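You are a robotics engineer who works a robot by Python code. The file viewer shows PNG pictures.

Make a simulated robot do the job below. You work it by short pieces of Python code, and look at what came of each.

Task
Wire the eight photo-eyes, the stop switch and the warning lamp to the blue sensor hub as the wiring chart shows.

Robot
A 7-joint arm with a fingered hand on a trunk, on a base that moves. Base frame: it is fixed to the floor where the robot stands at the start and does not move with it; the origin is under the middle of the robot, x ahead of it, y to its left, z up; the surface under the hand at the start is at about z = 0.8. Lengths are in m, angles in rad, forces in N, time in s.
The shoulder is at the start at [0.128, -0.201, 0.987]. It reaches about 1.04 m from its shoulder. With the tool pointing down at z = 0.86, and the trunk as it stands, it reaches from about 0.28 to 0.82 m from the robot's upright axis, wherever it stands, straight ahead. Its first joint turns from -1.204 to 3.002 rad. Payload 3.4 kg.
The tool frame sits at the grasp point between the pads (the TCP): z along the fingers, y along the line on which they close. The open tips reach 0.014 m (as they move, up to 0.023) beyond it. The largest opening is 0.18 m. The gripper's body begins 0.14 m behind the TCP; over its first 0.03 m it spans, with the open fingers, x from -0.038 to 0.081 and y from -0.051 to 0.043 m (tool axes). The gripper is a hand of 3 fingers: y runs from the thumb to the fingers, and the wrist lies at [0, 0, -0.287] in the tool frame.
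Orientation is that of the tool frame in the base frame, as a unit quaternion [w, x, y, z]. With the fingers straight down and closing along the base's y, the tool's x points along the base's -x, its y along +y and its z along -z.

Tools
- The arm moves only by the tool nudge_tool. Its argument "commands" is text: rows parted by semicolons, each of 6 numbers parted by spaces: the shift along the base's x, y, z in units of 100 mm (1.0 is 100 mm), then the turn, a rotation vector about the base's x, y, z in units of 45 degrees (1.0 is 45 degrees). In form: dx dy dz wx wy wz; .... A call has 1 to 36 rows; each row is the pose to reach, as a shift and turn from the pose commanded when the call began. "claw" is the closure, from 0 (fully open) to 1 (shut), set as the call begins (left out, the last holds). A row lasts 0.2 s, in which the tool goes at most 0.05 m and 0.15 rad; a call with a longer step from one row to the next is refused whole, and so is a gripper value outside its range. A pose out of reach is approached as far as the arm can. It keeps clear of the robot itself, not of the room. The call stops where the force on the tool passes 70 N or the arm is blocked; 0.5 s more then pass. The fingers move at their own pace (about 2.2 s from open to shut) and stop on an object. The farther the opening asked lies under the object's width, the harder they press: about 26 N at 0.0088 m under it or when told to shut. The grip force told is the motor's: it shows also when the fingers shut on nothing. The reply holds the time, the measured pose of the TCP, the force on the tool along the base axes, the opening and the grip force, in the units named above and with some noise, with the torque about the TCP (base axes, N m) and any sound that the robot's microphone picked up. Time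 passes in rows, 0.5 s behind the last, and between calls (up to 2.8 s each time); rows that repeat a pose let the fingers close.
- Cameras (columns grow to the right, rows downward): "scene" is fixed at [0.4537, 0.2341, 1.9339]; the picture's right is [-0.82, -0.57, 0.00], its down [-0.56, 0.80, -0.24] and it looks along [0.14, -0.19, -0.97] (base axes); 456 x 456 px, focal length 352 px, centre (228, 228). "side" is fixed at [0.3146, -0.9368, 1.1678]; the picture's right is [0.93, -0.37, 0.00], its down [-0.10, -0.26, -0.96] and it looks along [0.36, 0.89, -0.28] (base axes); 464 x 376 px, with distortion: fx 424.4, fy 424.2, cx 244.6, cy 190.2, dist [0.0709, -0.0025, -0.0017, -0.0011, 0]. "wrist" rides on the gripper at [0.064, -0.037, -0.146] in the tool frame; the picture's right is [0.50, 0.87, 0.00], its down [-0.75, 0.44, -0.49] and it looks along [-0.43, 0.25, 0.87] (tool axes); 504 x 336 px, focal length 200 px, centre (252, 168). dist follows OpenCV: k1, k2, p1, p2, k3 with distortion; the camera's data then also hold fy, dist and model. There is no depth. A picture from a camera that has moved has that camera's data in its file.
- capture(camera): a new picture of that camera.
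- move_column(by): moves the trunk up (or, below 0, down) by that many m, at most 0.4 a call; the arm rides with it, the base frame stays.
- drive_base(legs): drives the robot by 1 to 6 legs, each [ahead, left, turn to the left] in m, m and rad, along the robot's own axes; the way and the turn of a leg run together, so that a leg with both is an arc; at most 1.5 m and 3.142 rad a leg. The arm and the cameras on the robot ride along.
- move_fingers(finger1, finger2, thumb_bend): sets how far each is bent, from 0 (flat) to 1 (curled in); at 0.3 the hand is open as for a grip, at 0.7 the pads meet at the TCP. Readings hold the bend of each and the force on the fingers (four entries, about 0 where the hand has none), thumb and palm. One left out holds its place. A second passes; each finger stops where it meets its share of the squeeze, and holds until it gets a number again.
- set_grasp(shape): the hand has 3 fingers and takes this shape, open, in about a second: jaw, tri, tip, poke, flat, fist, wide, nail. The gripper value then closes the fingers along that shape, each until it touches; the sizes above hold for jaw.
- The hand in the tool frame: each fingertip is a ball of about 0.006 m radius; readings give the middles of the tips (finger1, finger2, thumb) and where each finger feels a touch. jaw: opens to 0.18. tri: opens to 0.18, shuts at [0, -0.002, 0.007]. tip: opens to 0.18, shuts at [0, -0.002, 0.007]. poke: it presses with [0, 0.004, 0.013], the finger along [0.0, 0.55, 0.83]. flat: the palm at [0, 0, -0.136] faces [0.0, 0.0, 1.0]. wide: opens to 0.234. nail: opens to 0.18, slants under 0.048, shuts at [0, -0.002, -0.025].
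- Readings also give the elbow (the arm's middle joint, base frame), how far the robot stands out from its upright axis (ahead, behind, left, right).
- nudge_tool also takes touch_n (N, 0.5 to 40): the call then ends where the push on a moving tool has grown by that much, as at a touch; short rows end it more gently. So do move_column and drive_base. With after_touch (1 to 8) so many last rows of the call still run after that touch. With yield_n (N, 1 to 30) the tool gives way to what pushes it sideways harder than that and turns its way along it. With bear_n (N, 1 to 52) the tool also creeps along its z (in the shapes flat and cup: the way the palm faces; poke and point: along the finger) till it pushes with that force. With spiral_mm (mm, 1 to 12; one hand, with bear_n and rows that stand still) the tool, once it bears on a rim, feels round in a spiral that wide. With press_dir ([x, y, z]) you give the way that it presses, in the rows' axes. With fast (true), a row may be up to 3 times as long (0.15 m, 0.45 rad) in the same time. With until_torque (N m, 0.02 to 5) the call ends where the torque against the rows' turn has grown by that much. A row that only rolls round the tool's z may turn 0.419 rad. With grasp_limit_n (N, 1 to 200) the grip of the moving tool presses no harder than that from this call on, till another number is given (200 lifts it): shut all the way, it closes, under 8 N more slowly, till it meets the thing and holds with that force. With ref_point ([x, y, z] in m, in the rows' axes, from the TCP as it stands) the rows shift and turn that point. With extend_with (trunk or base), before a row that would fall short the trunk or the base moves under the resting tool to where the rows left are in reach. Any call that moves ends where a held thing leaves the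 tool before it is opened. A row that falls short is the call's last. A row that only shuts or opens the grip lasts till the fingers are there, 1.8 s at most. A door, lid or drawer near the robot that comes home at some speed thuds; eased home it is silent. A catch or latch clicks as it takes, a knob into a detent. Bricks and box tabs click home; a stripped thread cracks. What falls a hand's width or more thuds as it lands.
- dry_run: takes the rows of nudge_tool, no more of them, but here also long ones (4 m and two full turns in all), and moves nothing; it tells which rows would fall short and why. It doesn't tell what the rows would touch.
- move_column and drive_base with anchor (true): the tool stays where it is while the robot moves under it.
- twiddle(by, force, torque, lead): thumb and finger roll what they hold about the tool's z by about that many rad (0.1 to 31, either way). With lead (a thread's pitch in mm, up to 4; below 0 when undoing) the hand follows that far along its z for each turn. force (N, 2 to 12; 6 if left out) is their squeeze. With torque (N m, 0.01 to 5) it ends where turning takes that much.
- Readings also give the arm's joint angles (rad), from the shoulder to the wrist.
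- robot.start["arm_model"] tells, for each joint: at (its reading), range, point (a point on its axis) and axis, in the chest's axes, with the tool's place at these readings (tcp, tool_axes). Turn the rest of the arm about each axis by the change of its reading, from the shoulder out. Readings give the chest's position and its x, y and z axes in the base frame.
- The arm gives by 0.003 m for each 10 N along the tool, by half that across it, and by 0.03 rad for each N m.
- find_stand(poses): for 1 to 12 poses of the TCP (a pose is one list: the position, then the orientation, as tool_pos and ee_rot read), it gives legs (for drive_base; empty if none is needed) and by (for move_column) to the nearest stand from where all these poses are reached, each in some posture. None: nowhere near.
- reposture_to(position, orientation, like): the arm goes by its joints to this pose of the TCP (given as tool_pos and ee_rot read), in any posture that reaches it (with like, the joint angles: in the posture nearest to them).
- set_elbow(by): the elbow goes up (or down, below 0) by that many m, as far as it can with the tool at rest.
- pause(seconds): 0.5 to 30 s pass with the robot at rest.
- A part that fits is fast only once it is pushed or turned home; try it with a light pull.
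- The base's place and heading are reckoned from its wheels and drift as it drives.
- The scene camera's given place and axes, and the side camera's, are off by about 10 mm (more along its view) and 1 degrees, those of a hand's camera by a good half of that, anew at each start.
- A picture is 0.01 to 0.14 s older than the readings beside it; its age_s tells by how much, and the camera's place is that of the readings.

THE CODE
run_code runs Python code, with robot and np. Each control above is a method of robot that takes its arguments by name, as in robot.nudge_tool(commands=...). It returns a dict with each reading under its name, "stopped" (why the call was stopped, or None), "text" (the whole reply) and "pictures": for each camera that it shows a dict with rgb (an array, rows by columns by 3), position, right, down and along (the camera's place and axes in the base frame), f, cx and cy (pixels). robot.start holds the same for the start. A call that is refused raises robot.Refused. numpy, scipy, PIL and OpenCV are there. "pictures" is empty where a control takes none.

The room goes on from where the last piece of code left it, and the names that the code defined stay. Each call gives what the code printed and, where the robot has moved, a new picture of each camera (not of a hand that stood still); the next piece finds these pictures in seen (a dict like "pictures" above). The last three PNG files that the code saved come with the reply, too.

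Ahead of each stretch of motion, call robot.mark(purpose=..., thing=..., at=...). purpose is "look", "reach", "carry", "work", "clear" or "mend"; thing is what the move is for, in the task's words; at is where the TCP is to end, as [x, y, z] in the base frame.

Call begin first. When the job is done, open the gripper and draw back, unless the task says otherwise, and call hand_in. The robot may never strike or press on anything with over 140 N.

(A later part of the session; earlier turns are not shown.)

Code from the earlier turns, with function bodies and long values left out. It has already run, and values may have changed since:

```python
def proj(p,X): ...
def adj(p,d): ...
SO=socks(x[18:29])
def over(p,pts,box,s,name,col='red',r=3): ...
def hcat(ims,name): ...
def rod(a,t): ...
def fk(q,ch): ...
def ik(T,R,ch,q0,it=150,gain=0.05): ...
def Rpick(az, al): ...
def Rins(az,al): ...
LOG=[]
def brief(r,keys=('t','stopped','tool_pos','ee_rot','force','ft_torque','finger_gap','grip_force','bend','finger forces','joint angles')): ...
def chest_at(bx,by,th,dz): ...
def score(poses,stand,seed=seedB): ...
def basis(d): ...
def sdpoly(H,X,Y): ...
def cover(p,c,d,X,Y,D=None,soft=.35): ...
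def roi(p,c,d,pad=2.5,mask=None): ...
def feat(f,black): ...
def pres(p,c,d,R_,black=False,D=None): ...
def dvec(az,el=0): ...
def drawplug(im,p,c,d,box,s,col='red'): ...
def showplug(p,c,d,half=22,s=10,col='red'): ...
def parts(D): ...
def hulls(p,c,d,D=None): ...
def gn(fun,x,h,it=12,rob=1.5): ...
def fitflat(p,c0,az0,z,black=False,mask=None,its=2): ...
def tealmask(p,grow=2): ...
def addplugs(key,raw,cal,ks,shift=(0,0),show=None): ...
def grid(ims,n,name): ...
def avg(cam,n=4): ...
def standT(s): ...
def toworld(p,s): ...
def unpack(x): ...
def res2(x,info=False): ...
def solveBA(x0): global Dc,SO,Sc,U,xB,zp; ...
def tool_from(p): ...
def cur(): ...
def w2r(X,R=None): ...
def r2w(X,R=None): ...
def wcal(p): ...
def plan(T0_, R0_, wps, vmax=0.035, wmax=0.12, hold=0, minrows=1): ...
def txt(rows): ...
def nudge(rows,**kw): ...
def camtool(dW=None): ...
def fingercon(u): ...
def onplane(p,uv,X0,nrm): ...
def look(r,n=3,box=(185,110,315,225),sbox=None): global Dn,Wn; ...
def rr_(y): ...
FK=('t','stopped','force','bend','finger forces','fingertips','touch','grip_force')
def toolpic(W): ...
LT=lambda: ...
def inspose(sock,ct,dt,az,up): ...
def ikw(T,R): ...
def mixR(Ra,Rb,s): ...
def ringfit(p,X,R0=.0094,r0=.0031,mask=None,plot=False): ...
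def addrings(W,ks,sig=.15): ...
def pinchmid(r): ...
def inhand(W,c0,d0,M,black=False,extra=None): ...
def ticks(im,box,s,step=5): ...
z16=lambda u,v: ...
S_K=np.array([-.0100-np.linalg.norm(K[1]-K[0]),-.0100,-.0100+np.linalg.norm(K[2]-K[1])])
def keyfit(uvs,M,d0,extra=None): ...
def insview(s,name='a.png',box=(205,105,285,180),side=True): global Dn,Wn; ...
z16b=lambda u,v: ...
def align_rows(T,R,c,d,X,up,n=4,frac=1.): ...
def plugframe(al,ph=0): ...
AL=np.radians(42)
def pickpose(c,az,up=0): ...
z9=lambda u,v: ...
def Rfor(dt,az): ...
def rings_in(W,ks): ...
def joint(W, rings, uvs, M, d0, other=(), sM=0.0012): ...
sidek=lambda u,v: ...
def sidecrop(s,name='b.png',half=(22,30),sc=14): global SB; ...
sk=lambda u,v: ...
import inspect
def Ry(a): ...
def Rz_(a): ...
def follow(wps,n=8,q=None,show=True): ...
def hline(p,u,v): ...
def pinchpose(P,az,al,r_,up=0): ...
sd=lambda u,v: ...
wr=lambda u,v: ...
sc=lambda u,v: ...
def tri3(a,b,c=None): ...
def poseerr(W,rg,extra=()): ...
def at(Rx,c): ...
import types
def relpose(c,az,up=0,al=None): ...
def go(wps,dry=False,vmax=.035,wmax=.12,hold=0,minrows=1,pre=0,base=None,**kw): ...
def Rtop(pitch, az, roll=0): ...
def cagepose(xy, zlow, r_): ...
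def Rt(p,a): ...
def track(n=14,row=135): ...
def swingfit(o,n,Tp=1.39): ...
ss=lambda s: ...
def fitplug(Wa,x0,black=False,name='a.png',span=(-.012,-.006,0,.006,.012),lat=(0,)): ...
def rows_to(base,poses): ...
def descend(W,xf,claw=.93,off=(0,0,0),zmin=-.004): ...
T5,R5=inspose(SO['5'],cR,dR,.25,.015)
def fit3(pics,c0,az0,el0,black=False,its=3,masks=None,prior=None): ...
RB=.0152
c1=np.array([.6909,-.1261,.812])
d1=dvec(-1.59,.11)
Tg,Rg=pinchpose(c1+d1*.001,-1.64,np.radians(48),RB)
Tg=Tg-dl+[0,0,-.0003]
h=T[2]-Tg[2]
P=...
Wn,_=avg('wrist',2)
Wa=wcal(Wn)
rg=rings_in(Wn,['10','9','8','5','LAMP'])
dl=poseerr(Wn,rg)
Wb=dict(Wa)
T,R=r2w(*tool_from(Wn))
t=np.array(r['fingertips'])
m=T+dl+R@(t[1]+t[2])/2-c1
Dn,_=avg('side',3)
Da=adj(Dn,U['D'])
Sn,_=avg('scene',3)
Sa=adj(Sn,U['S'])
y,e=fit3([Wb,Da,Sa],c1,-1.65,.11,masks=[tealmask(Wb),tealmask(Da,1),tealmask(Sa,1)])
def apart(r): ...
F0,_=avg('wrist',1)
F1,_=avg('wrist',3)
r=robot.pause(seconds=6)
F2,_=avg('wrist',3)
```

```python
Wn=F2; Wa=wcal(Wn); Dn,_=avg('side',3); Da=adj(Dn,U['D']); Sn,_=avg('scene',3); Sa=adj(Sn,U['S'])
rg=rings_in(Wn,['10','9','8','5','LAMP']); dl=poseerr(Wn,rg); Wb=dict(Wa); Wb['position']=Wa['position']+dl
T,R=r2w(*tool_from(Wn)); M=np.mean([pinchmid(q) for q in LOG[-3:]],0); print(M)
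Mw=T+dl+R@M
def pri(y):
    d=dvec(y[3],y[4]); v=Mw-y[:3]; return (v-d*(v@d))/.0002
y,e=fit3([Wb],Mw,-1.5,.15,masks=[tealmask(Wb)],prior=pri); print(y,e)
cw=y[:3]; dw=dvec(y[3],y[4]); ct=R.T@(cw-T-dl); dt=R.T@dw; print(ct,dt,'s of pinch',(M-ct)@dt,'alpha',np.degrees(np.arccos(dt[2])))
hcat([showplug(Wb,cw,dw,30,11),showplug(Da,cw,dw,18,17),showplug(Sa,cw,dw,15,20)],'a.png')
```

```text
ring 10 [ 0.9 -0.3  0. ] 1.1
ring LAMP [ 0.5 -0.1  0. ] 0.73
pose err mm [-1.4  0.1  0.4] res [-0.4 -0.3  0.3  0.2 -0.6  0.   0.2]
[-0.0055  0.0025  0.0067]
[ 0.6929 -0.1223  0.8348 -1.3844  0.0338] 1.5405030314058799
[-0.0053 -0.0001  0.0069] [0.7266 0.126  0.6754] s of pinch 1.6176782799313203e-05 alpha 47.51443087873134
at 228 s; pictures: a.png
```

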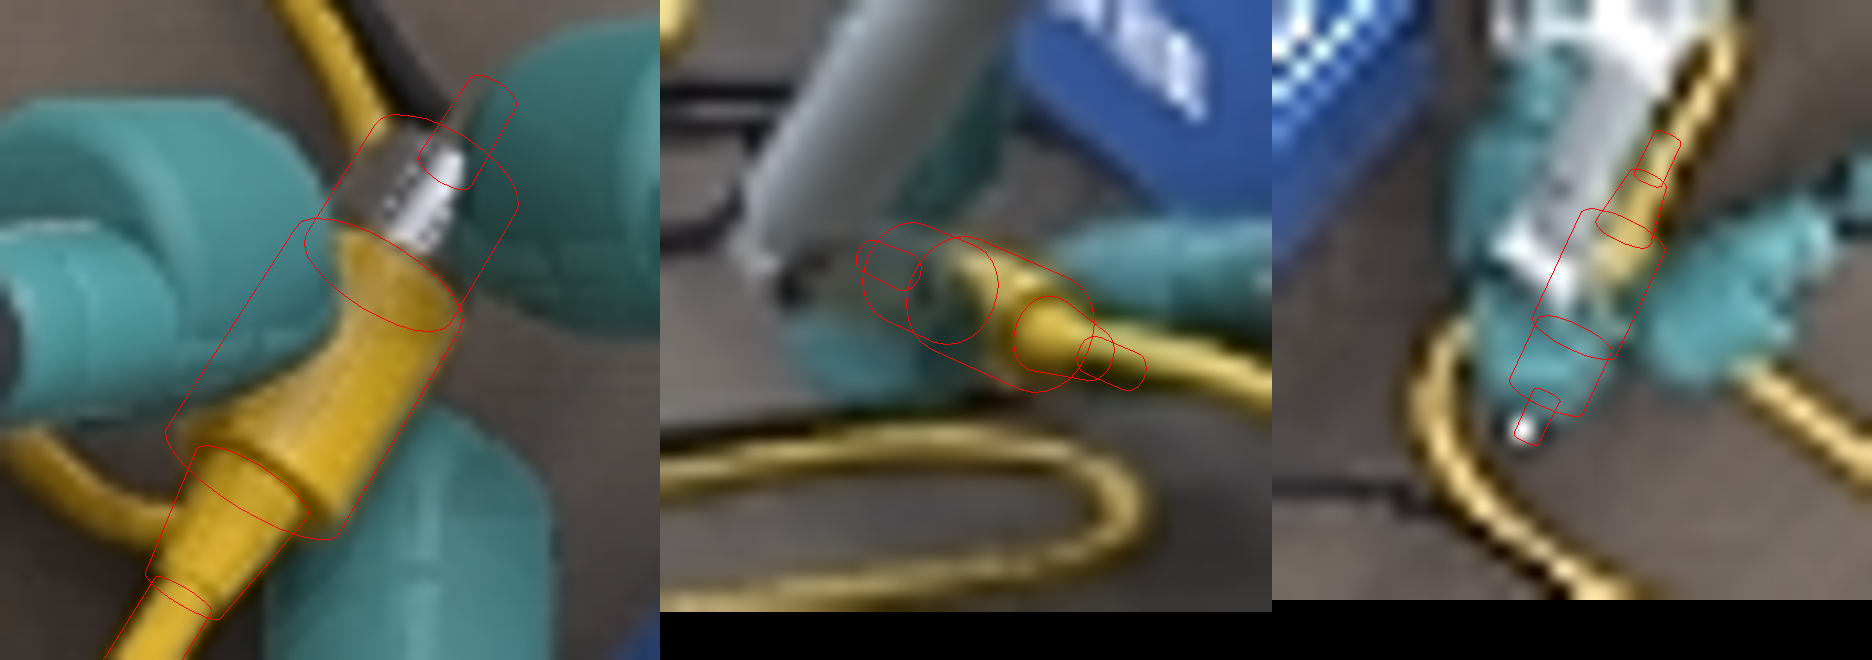

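```python
r=robot.move_fingers(finger1=.59); LOG.append(r)
ct=np.array([-.0054,.0012,.0068]); 
T,R=r2w(*cur())
T5,R5=inspose(SO['5'],ct,dt,.25,.015)
wps=[(T+[0,0,.03],mixR(R,R5,.08)),(np.array([.73,-.13,.925]),mixR(R,R5,.6)),(T5+[-.012,0,.012],R5),(T5,R5)]
follow(wps,n=5); print(T5,R5.round(2))
d=go(wps,dry=True,vmax=.03)
if 'every row' in d['text']:
    r=go(wps,vmax=.03); brief(r,FK); apart(r)
    T,R=insview('5',box=(215,105,295,185)); sidecrop('5','c.png')
```

```text
[ 0.692 -0.123  0.873] [ 1.74  0.86 -2.3   1.77 -0.8   0.49  2.8 ] e 0.000 worst 0.15 elbow [ 0.48 -0.56  1.27]
[ 0.73  -0.13   0.925] [ 1.6   0.87 -1.74  1.95 -1.85  0.9   2.8 ] e 0.000 worst 0.10 elbow [ 0.48 -0.56  1.24]
[ 0.807 -0.125  0.925] [ 1.28  0.86 -1.43  1.96 -2.36  0.9   2.2 ] e 0.000 worst 0.32 elbow [ 0.48 -0.55  1.17]
[ 0.819 -0.125  0.913] [ 1.17  0.83 -1.31  1.91 -2.37  0.91  2.11] e 0.000 worst 0.50 elbow [ 0.47 -0.55  1.14]
[ 0.8193 -0.1254  0.9128] [[-0.51 -0.57  0.65]
 [-0.47  0.81  0.35]
 [-0.73 -0.13 -0.68]]
22 every row is in reach
rows 22 miss mm [-2.9 -0.4  0.5] deg [-0.1  0.2  0.1]
t=233.3; stopped=None; force=[0.3, -0.2, -0.3]; bend=[0.59, 0.66, 0.68]; finger forces=[0.0, 7.8, 0.0, 0.0, 7.9, 0.0]; fingertips=[[0.0267, 0.0151, 0.0073], [-0.0087, 0.0118, 0.0081], [-0.0004, -0.0061, 0.0045]]; touch=[None, [-0.0079, 0.0089, 0.008], [-0.0024, -0.0045, 0.0067]]; grip_force=8.0
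tips apart 20.1 touches apart 14.5 psi [ 9. 40.]
at 233 s; pictures: scene, wrist, side, a.png, b.png, c.png
```

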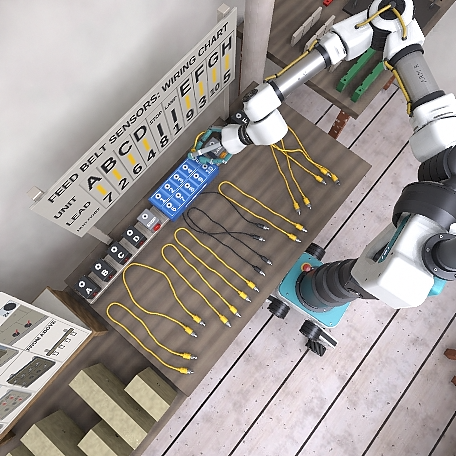

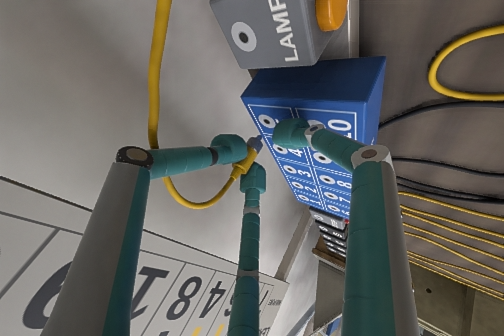

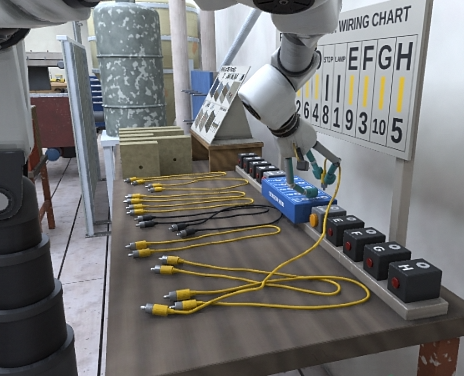

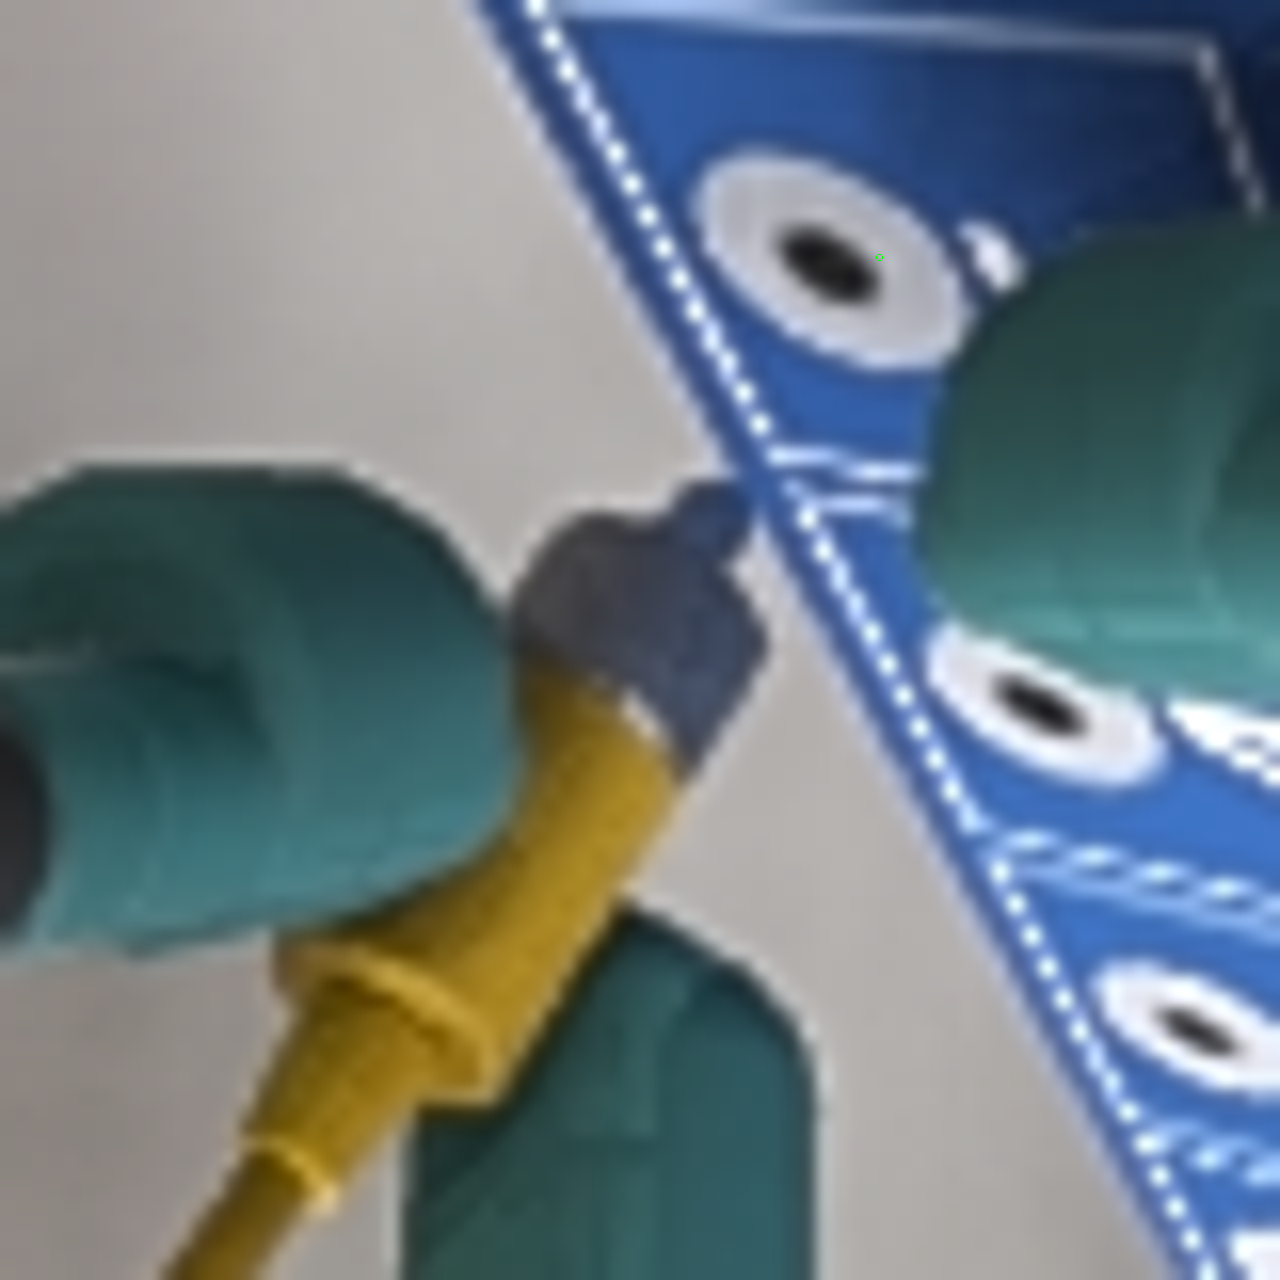

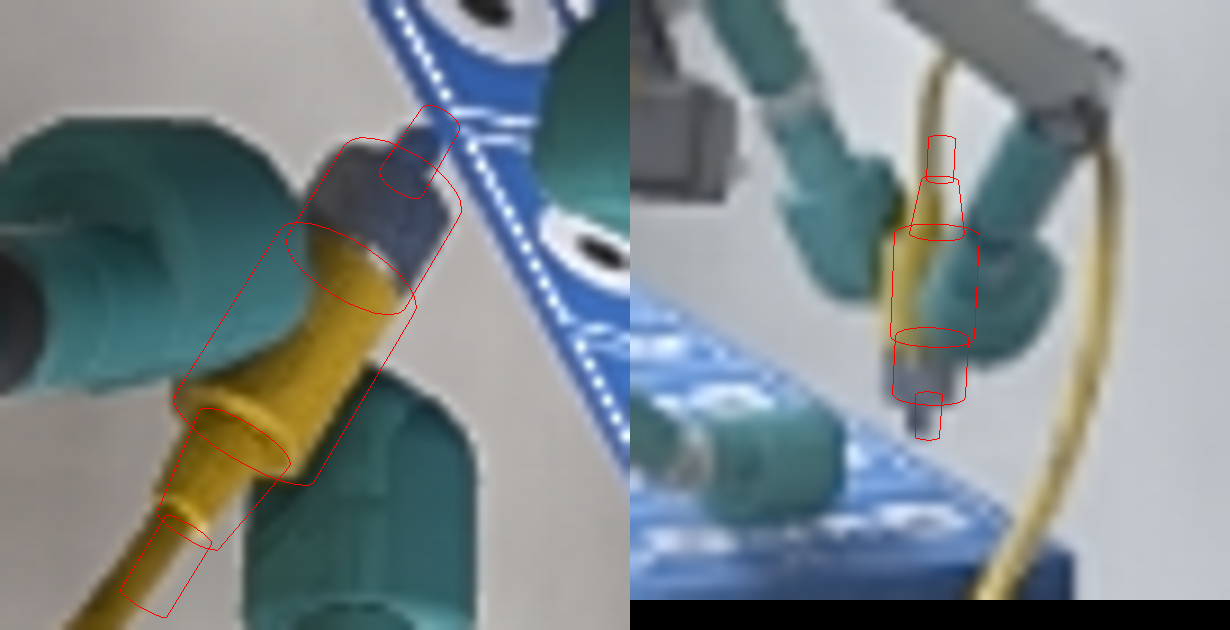

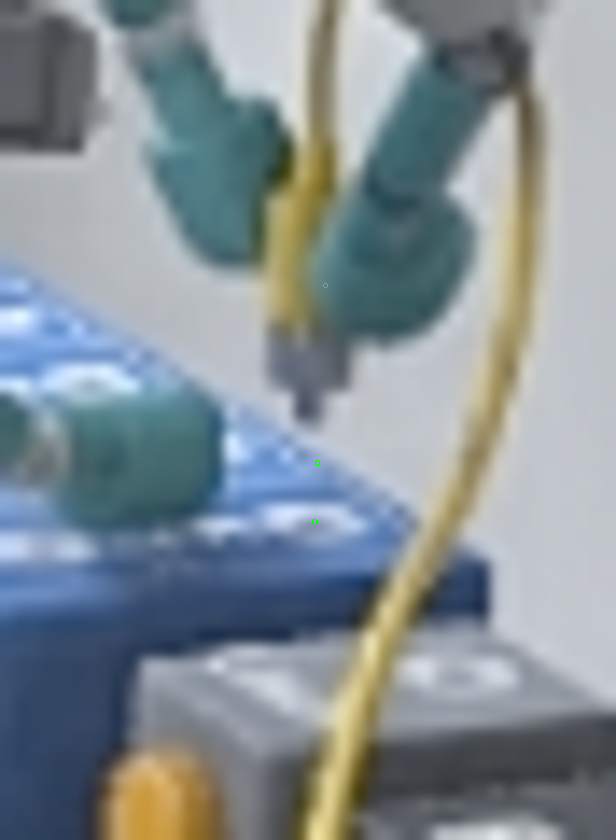

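```python
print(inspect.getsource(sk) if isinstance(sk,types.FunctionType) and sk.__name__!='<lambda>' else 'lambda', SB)
z16=lambda u,v:(215+u/16,105+v/16)
sk=lambda u,v:(SB[0]+u/SB[4],SB[1]+v/SB[4])
rg=rings_in(Wn,['5','4','3','LAMP','9','8'])
Da=adj(Dn,U['D']); off=np.array(sk(313,521))-proj(Da,SO['5'])[0]
M=np.mean([pinchmid(q) for q in LOG[-4:]],0)
T,R,ct,dt=joint(Wn,rg,[z16(291,1172),z16(386,1022),z16(712,517)],M,dt,other=[(Da,S_K[2],np.array(sk(309,407))-off,.3),(Da,-.0204,np.array(sk(320,150))-off,.6)])
print('tip rel socket mm',np.round((T+R@(ct+dt*LT())-SO['5'])*1e3,1),'pinch s',(M-ct)@dt, 'perp',np.round(((M-ct)-dt*((M-ct)@dt))*1e3,1))
T1,R1,c_,d_=joint(Wn,rg,[z16(291,1172),z16(386,1022),z16(712,517)],M,dt)
print('wrist only: tip rel socket mm',np.round((T1+R1@(c_+d_*LT())-SO['5'])*1e3,1))
showplug(toolpic(Wn),ct,dt,30,14).save('a.png')
```

```text
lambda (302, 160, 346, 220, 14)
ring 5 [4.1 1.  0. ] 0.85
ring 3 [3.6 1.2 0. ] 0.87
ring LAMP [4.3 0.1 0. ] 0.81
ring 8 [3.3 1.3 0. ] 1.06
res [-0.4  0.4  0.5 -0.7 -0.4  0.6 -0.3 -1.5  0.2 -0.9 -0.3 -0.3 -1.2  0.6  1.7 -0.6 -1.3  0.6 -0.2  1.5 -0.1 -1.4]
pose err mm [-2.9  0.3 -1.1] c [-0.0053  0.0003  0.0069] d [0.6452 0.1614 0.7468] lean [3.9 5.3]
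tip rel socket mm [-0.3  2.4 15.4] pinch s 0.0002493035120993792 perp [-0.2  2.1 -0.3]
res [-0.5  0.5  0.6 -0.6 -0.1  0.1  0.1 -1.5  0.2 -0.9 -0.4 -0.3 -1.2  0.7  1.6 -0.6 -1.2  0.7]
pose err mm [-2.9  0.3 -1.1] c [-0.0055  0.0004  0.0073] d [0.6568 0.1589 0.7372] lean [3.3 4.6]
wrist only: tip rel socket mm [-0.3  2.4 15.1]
at 233 s; pictures: a.png
```

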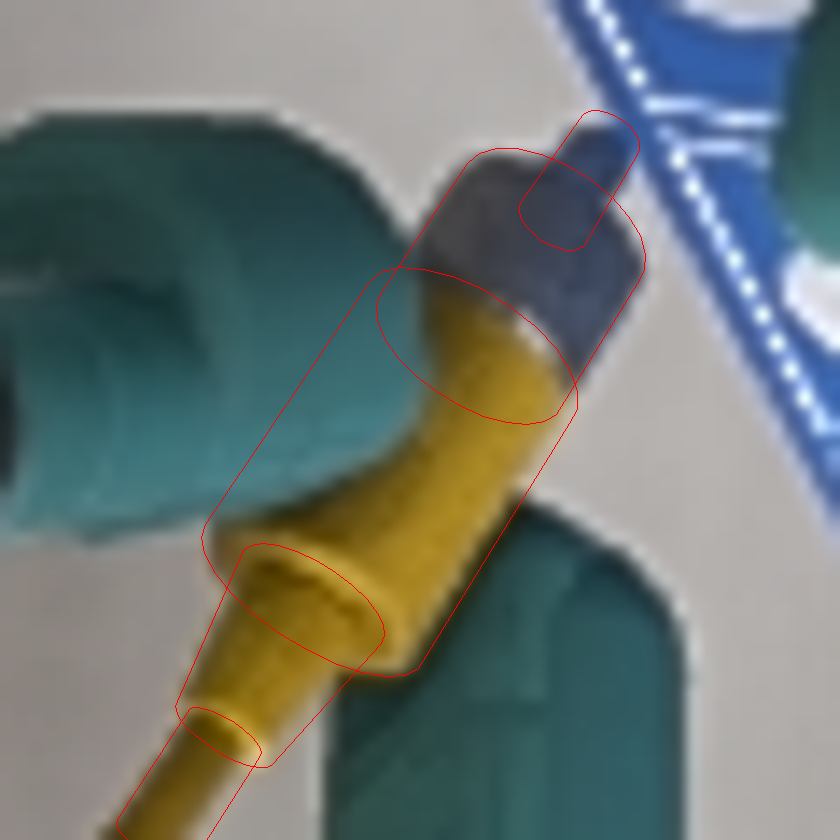

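```python
r=robot.move_fingers(finger1=.672); LOG.append(r); brief(r,FK)
cam=T+R@camtool()['position']; hv=(SO['5']-cam)[:2]; hv/=np.linalg.norm(hv); print(hv)
rows=align_rows(T,R,ct,dt,SO['5']-np.r_[hv*.0015,0],.004,n=4,frac=.85)
r=nudge(np.r_[rows,rows[-1:]]); brief(r,FK); apart(r)
def state(s,ks,show=True,n=3):
    global Wn,Dn
    Wn,_=avg('wrist',n); rg=rings_in(Wn,ks); dl=poseerr(Wn,rg); T,R=r2w(*tool_from(Wn)); T=T+dl
    print('tip rel socket mm',np.round((T+R@(ct+dt*LT())-SO[s])*1e3,1),'lean',np.round(np.degrees((R@dt)[:2]),1))
    if show:
        Dn,_=avg('side',n); Da=adj(Dn,U['D']); Da['rgb']=(255*(Dn['rgb']/255.)**.7).astype(np.uint8)
        hcat([showplug(toolpic(Wn),ct,dt,35,11),showplug(Da,T+R@ct,R@dt,24,16)],'a.png')
    return T,R
T,R=state('5',['5','4','3','2','LAMP','9','8','10'])
```

```text
t=234.2; stopped=None; force=[-0.5, -0.3, -0.2]; bend=[0.67, 0.66, 0.68]; finger forces=[0.1, 7.8, 0.0, 0.0, 7.9, 0.0]; fingertips=[[0.0117, 0.0061, 0.0067], [-0.0087, 0.0118, 0.0081], [-0.0004, -0.0061, 0.0045]]; touch=[None, [-0.0081, 0.008, 0.0079], [-0.0017, -0.0038, 0.0058]]; grip_force=7.4
[0.7178 0.6963]
t=235.4; stopped=None; force=[-0.8, -0.5, 0.3]; bend=[0.67, 0.66, 0.68]; finger forces=[0.0, 7.8, 0.0, 0.0, 7.9, 0.1]; fingertips=[[0.0117, 0.0061, 0.0067], [-0.0087, 0.0118, 0.0081], [-0.0004, -0.0061, 0.0045]]; touch=[None, [-0.0079, 0.0077, 0.0082], [-0.0022, -0.0039, 0.0053]]; grip_force=7.7
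tips apart 20.1 touches apart 13.2 psi [15. 17.]
ring 4 [ 3.4 -1.2  0. ] 1.25
ring 3 [ 3.3 -1.3  0. ] 1.13
ring 2 [ 3.1 -1.5  0. ] 1.0
ring LAMP [ 3.9 -1.2  0. ] 0.8
ring 8 [ 3.3 -1.2  0. ] 0.98
pose err mm [-3.5  1.2 -0.1] res [-0.4  0.3 -0.6  0.3 -0.8  0.3  1.3 -0.5 -0.6  0.2 -1.4  0.5 -0. ]
tip rel socket mm [-1.3 -1.3  3.4] lean [0.7 1.2]
at 235 s; pictures: scene, wrist, side, a.png
```

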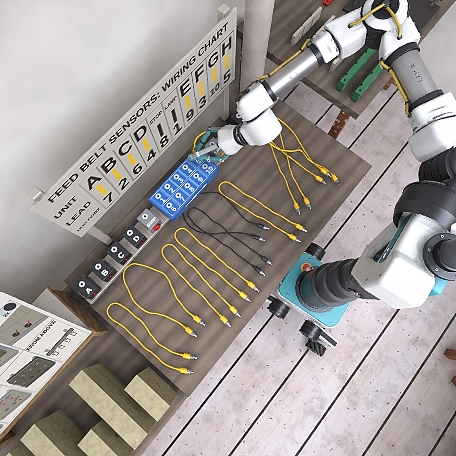

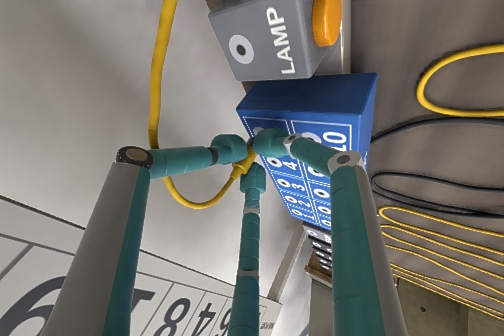

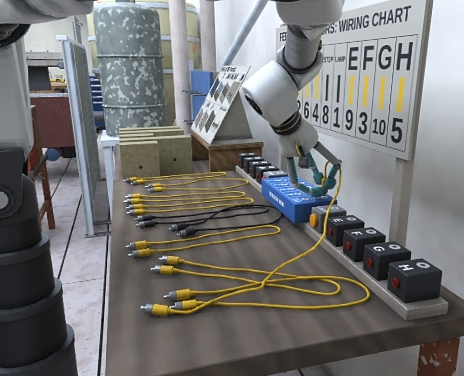

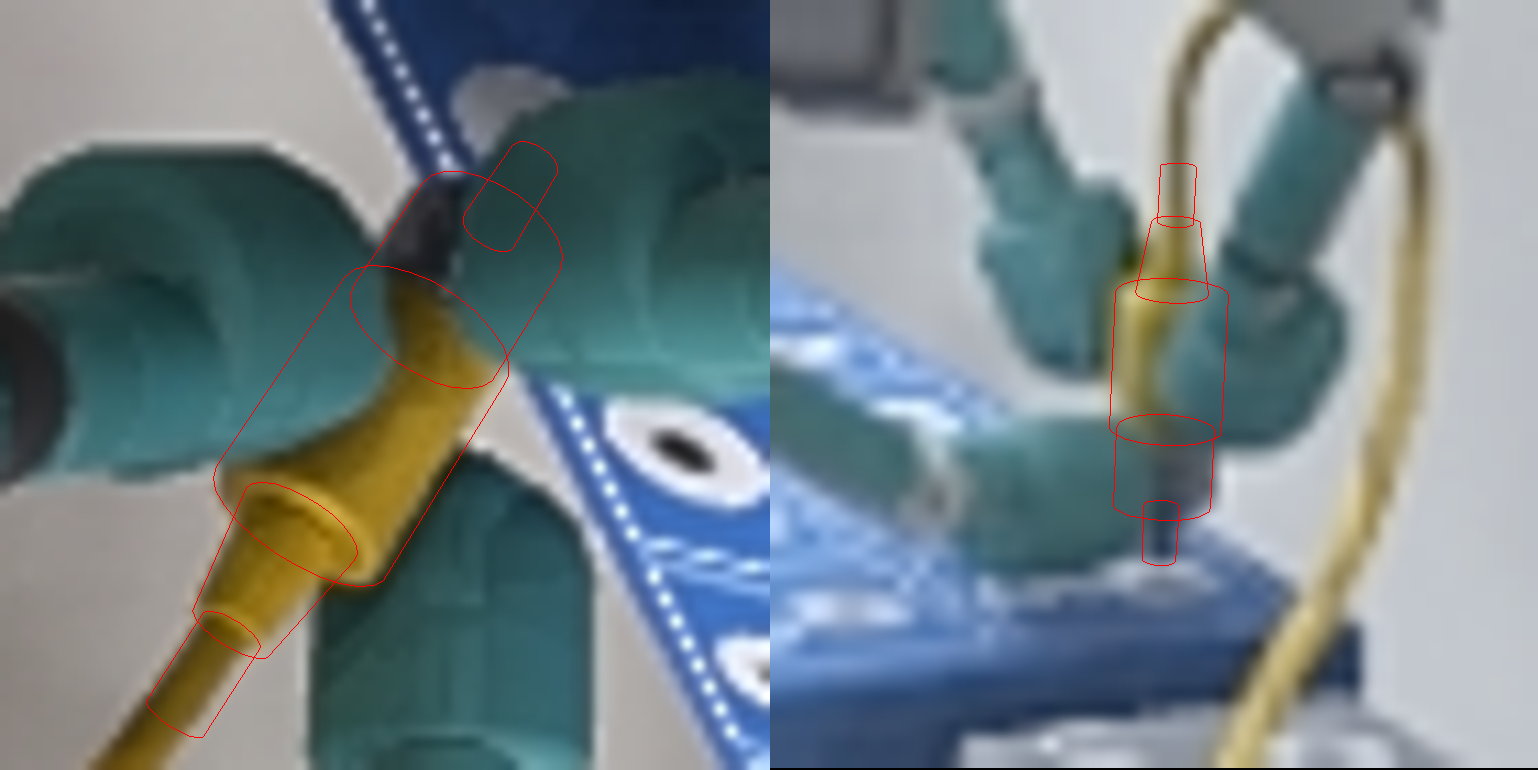

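```python
robot.mark(purpose='work',thing='plug into hub port 5',at=(T+[.0013,.0013,-.0116]).tolist())
P=np.array([[.45,.45,-1.5],[.9,.9,-3],[1.3,1.3,-4.4],[1.3,1.3,-6],[1.3,1.3,-7.5],[1.3,1.3,-9],[1.3,1.3,-10.5]])*1e-3
r=nudge(np.c_[P,np.zeros((len(P),3))],touch_n=3); brief(r,FK); apart(r); print(r['text'][-250:])
T,R=state('5',['4','3','2','LAMP','9','8','10'])
```

```text
t=237.1; stopped=stopped in row 6: the force on the tool changed by as much as was asked; the commanded pose now lies on the row's line, as far along as the tool got; force=[0.0, -0.7, 1.3]; bend=[0.67, 0.66, 0.68]; finger forces=[0.0, 7.7, 0.1, 0.0, 8.7, 0.1]; fingertips=[[0.0117, 0.0061, 0.0067], [-0.0087, 0.0118, 0.0081], [-0.0004, -0.0061, 0.0045]]; touch=[None, [-0.0078, 0.0088, 0.0076], [-0.0025, -0.0036, 0.0058]]; grip_force=8.3
tips apart 20.1 touches apart 13.6 psi [ 4. 22.]
862, 1.2486]
chest axes: [[0.9993, 0.0014, -0.0362], [-0.0012, 1.0, 0.004], [0.0362, -0.004, 0.9993]]
stopped in row 6: the force on the tool changed by as much as was asked; the commanded pose now lies on the row's line, as far along as the tool got
ring 4 [ 0.2 -2.1  0. ] 1.5
ring 3 [-0.2 -2.6  0. ] 1.35
ring 2 [-0.4 -3.   0. ] 1.75
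ring LAMP [ 0.9 -1.1  0. ] 0.85
ring 8 [ 0.3 -2.4  0. ] 1.01
pose err mm [-1.1  0.9  0.6] res [-0.4  0.4 -1.1  0.5 -1.5  0.4  1.9 -0.8 -0.9  0.3 -0.4  0.4  0.3]
tip rel socket mm [ 1.1  0.6 -1.1] lean [0.7 1.2]
at 237 s; pictures: scene, wrist, side, a.png
```

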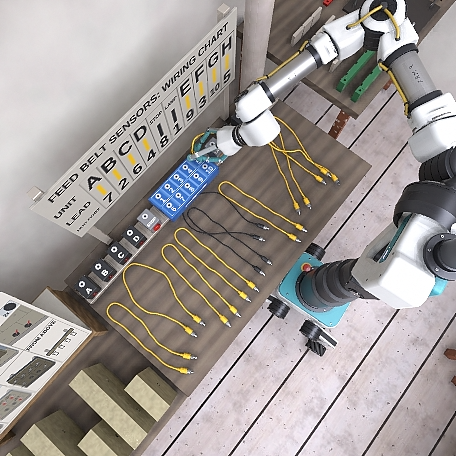

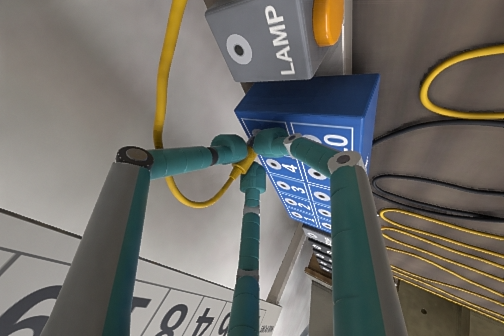

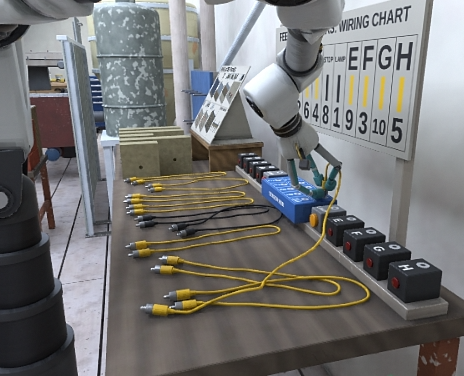

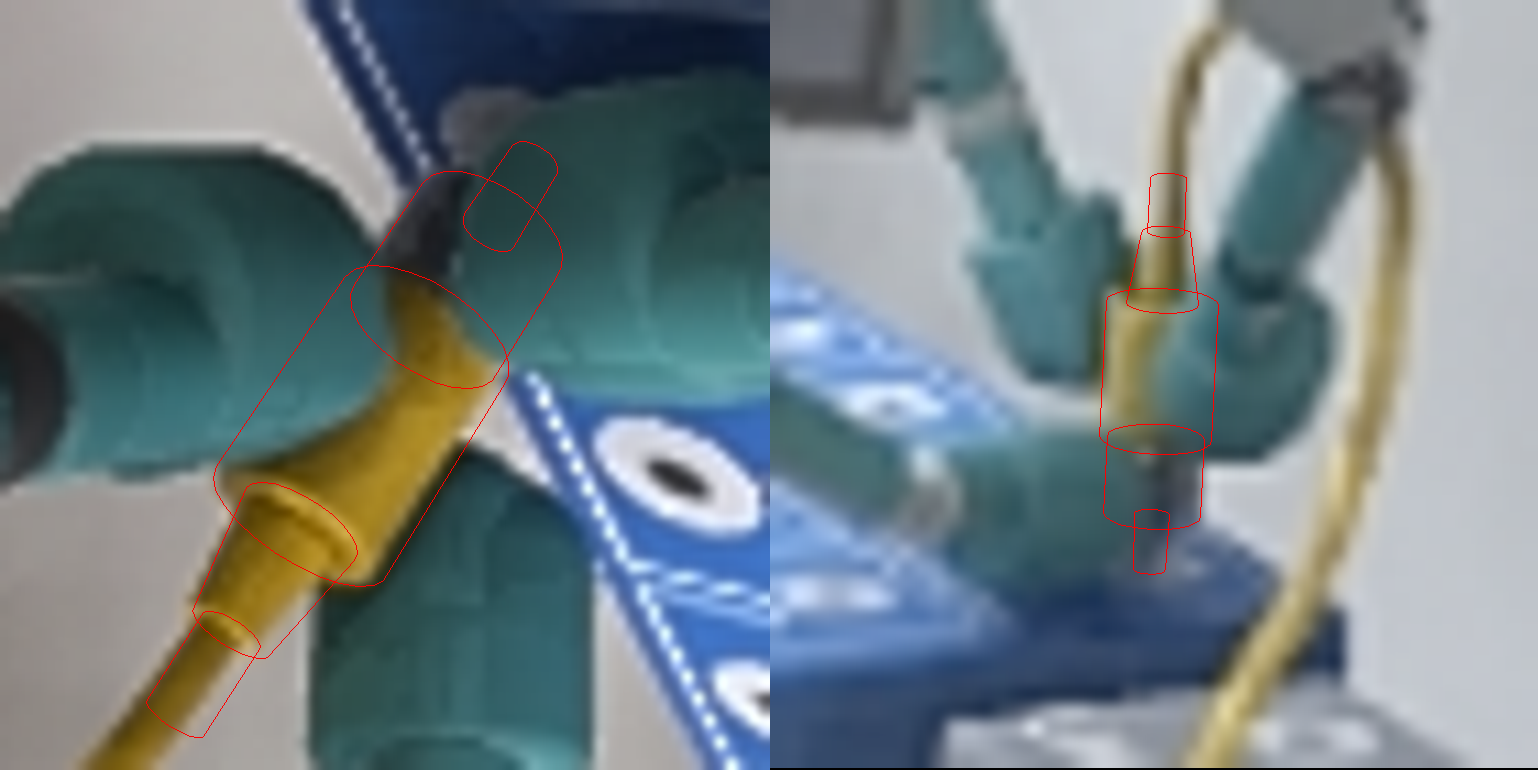

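```python
z0=r['tool_pos'][2]
r=nudge(np.zeros((6,6)),bear_n=7,press_dir=[0,0,-1]); print(r['text']); apart(r)
T,R=state('5',['4','3','2','LAMP','9','8','10'])
```

```text
t: 238.4
tool_pos: [0.8191, -0.1272, 0.8952]
ee_rot: [0.364, -0.311, 0.877, 0.041]
force: [-0.2, -1.0, 5.7]
mean force: [-0.56, -0.71, 3.89]
ft_torque: [-0.01, -0.02, -0.04]
finger_gap: 0.0024
grip_force: 8.6
shape: fingers
bend: [0.67, 0.66, 0.68]
finger forces: [0.0, 8.1, 0.1, 0.1, 9.4, 0.1]
fingertips: [[0.0117, 0.0061, 0.0067], [-0.0087, 0.0118, 0.0081], [-0.0004, -0.0061, 0.0045]]
touch: [-, [-0.0077, 0.0076, 0.0075], [-0.0029, -0.0035, 0.0059]]
joint angles: [1.723, 0.695, -1.993, 1.859, -2.297, 0.73, 2.461]
elbow: [0.5279, -0.5055, 1.272]
joints allow a turn about the tool's z of: [1.92, -6.283]
trunk travel left (down, up): [-0.356, 0.187]
robot x, y, heading: [0.1807, -0.0799, -0.003]
stands out: [0.653, 0.286, 0.268, 0.51]
chest position: [0.1946, -0.0865, 1.2489]
chest axes: [[0.9994, 0.0014, -0.0356], [-0.0012, 1.0, 0.0041], [0.0356, -0.0041, 0.9994]]
tips apart 20.1 touches apart 12.2 psi [ 7. 24.]
ring 4 [ 0.  -1.3  0. ] 1.49
ring 3 [-0.4 -2.   0. ] 1.19
ring 2 [-0.7 -2.6  0. ] 1.1
ring LAMP [ 1.  -0.6  0. ] 0.82
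ring 9 [ 0.4 -1.4  0. ] 0.99
ring 8 [ 0. -2.  0.] 1.03
pose err mm [-0.9  0.5  0.5] res [-0.7  0.1 -1.2  0.5 -1.7  0.6  2.6 -1.1 -0.2  0.4 -1.4  0.6 -0.3  0.2  0.2]
tip rel socket mm [ 0.1  0.8 -2.9] lean [0.9 1.1]
at 238 s; pictures: scene, wrist, side, a.png
```

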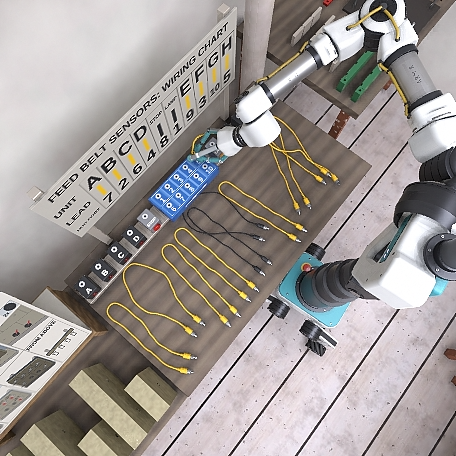

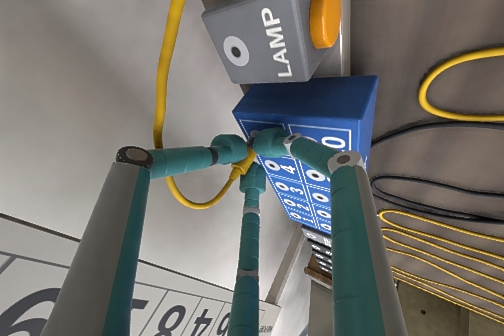

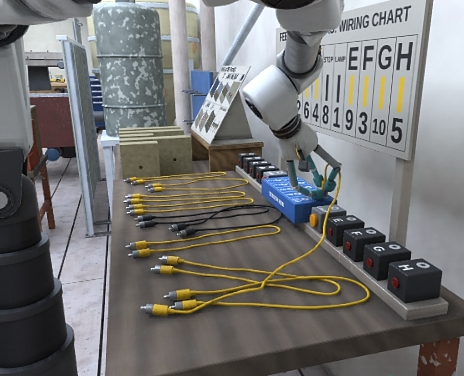

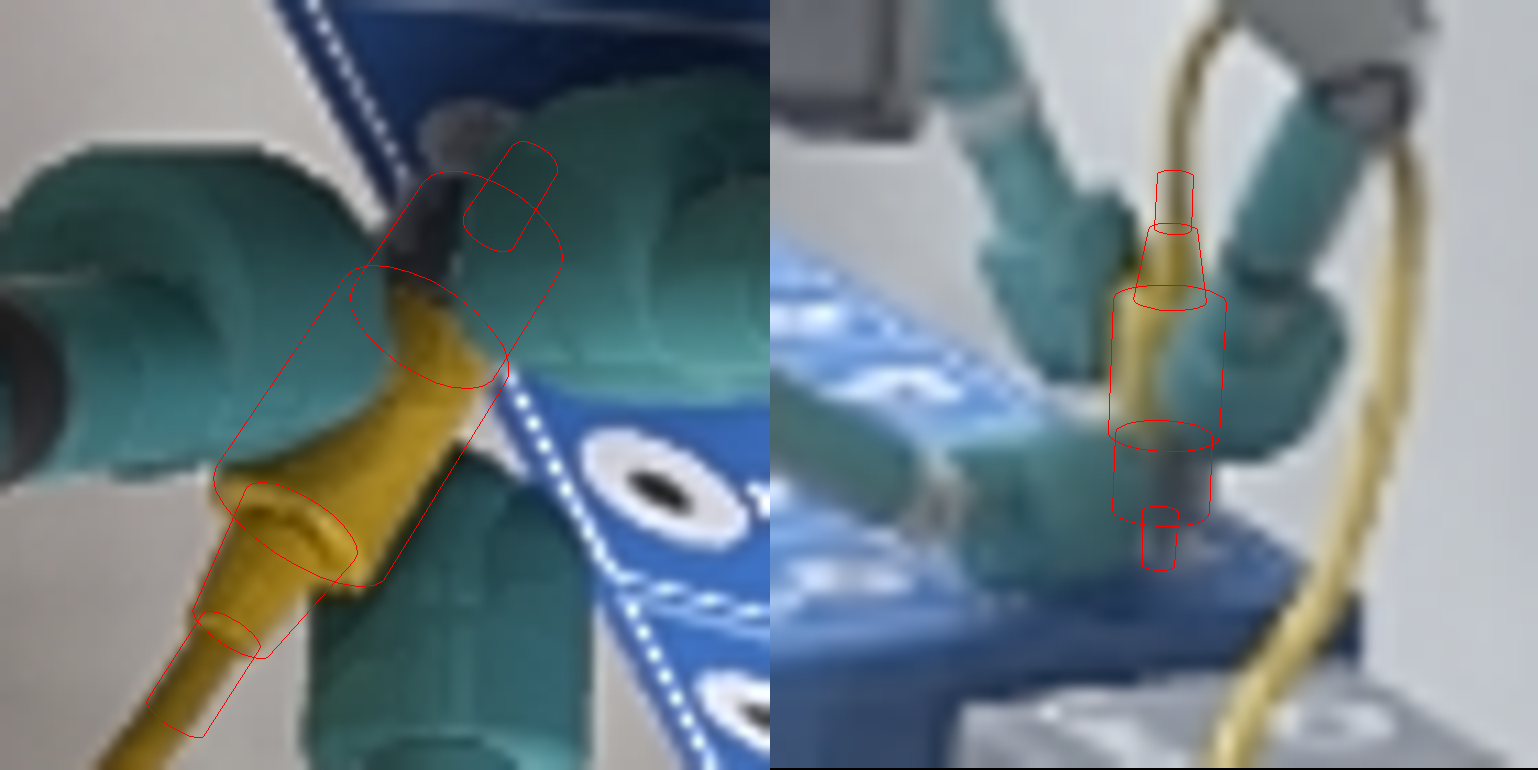

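```python
P=np.array([-1,-2,-3,-3,-3])*1e-3
r=nudge(np.c_[np.zeros((len(P),2)),P,np.zeros((len(P),3))]); print(r['text']); apart(r)
T,R=state('5',['4','3','2','LAMP','9','8','10'])
```

```text
t: 239.5
tool_pos: [0.819, -0.1261, 0.893]
ee_rot: [0.365, -0.311, 0.876, 0.041]
force: [-1.6, -1.5, 9.2]
mean force: [-1.03, -1.8, 8.88]
ft_torque: [0.03, -0.03, 0.0]
finger_gap: 0.0024
grip_force: 9.7
shape: fingers
bend: [0.67, 0.66, 0.68]
finger forces: [0.0, 8.8, 0.0, 0.0, 10.2, 0.0]
fingertips: [[0.0117, 0.0061, 0.0067], [-0.0105, 0.0121, 0.0085], [-0.0004, -0.0061, 0.0045]]
touch: [-, [-0.0083, 0.0082, 0.0081], [-0.0028, -0.0046, 0.0061]]
joint angles: [1.714, 0.695, -1.99, 1.855, -2.304, 0.728, 2.463]
elbow: [0.5281, -0.5089, 1.271]
joints allow a turn about the tool's z of: [1.92, -6.283]
trunk travel left (down, up): [-0.356, 0.187]
robot x, y, heading: [0.1807, -0.0799, -0.003]
stands out: [0.653, 0.286, 0.268, 0.51]
chest position: [0.1938, -0.0859, 1.2498]
chest axes: [[0.9994, 0.0014, -0.035], [-0.0012, 1.0, 0.0042], [0.035, -0.0041, 0.9994]]
tips apart 21.2 touches apart 14.1 psi [-3. 39.]
ring 4 [ 2.4 -0.7  0. ] 1.52
ring 3 [ 2.2 -1.2  0. ] 1.23
ring 2 [ 2.  -1.6  0. ] 0.97
ring LAMP [ 3.  -0.5  0. ] 0.83
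ring 9 [ 2.6 -0.9  0. ] 1.08
ring 8 [ 2.4 -1.1  0. ] 1.04
pose err mm [-2.8  0.5  0.2] res [-0.5 -0.1 -0.8  0.5 -0.9  0.6  1.6 -0.7 -0.2  0.3 -0.8  0.3 -1.1  0.2  0.1]
tip rel socket mm [ 0.5  1.3 -5. ] lean [1.  1.3]
at 240 s; pictures: scene, wrist, side, a.png
```

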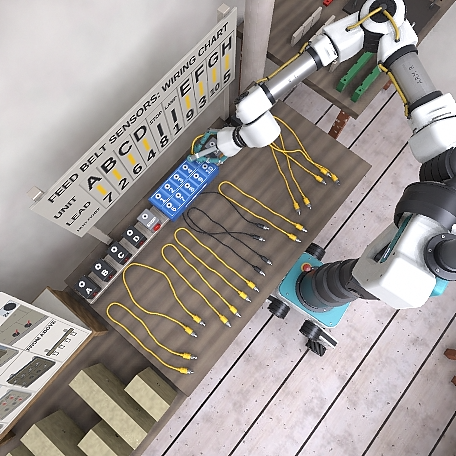

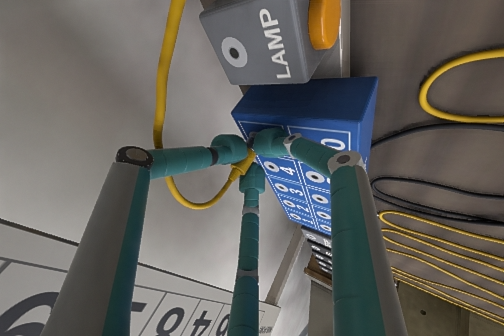

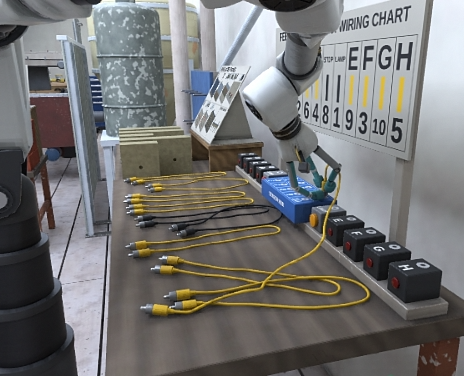

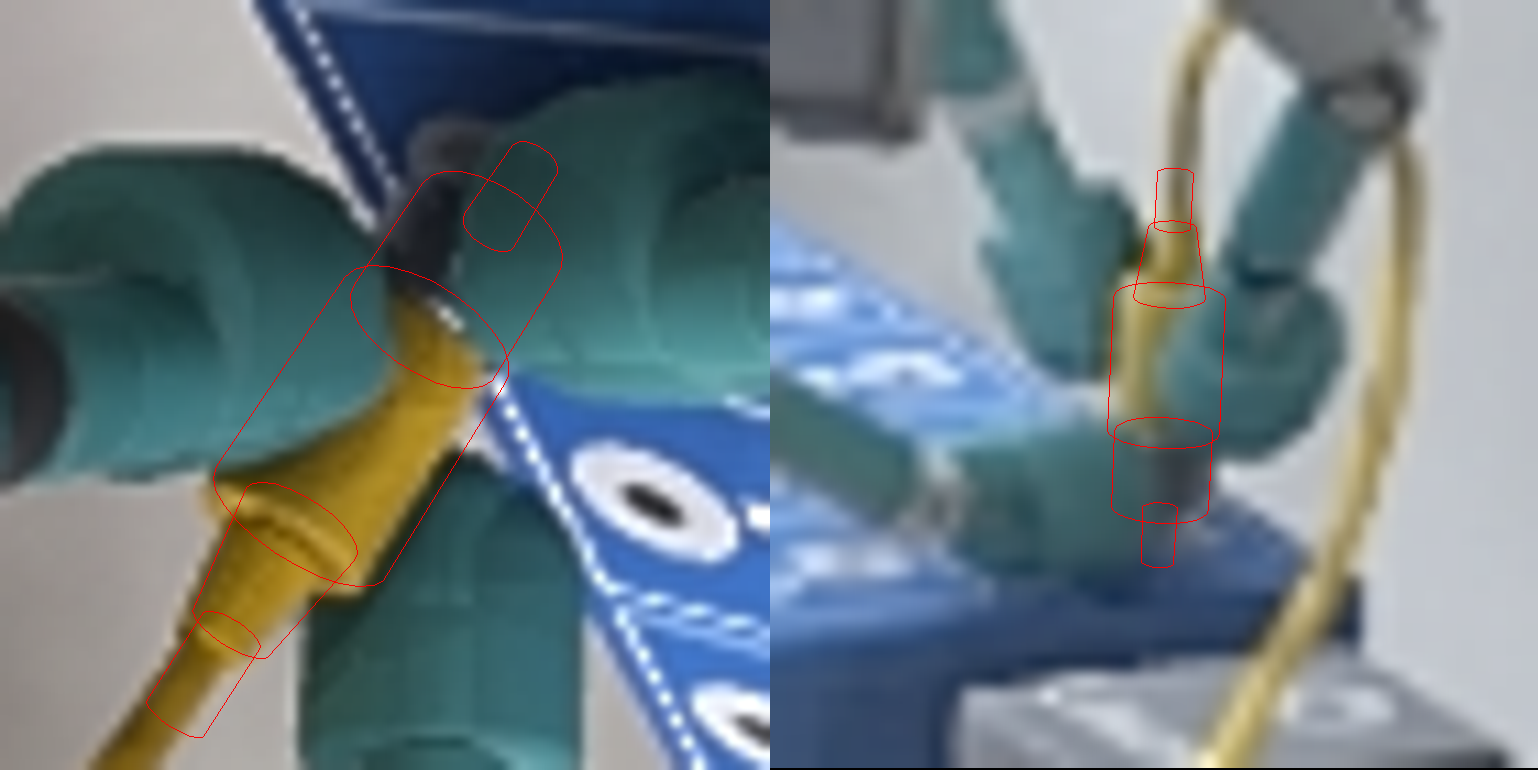

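```python
P=np.array([-2,-4,-5,-5,-5])*-1e-3
r=nudge(np.c_[np.zeros((len(P),2)),P,np.zeros((len(P),3))]); brief(r,FK); print(r.get('mean force')); apart(r)
r=robot.move_fingers(finger1=.632); LOG.append(r); brief(r,FK)
T,R=state('5',['4','3','2','LAMP','9','8','10'],n=6)
g=dict(Wn); g['rgb']=(255*(Wn['rgb']/255.)**.55).astype(np.uint8)
over(g,[],(238,115,283,160),28,'b.png')
```

```text
t=240.6; stopped=None; force=[-2.0, -0.6, 1.8]; bend=[0.67, 0.66, 0.68]; finger forces=[0.0, 8.7, 0.0, 0.0, 9.3, 0.0]; fingertips=[[0.0117, 0.0061, 0.0067], [-0.0105, 0.0121, 0.0085], [-0.0004, -0.0061, 0.0045]]; touch=[None, [-0.0093, 0.008, 0.0083], [-0.0024, -0.0045, 0.0062]]; grip_force=9.0
[-0.6, -0.78, 2.31]
tips apart 21.2 touches apart 14.4 psi [ 8. 37.]
t=241.5; stopped=None; force=[-0.5, 0.6, 0.9]; bend=[0.63, 0.66, 0.68]; finger forces=[0.0, 8.8, 0.0, 0.0, 9.1, 0.1]; fingertips=[[0.0191, 0.0108, 0.0074], [-0.0105, 0.0121, 0.0085], [-0.0004, -0.0061, 0.0045]]; touch=[None, [-0.0087, 0.0081, 0.0082], [-0.0018, -0.0039, 0.0057]]; grip_force=8.7
ring 4 [ 1.2 -0.2  0. ] 1.21
ring 3 [ 0.9 -0.5  0. ] 1.14
ring 2 [ 0.8 -0.7  0. ] 0.92
ring LAMP [ 1.8 -0.2  0. ] 0.8
ring 9 [ 1.2 -0.3  0. ] 1.18
ring 8 [ 1.  -0.5  0. ] 1.02
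pose err mm [-1.3  0.2 -0.1] res [-0.3  0.1 -0.9  0.3 -0.9  0.4  1.7 -0.8 -0.3  0.4 -0.9  0.4 -0.5  0.1 -0. ]
tip rel socket mm [-0.2  0.3 -4.1] lean [0.8 1.1]
at 242 s; pictures: scene, wrist, side, a.png, b.png
```

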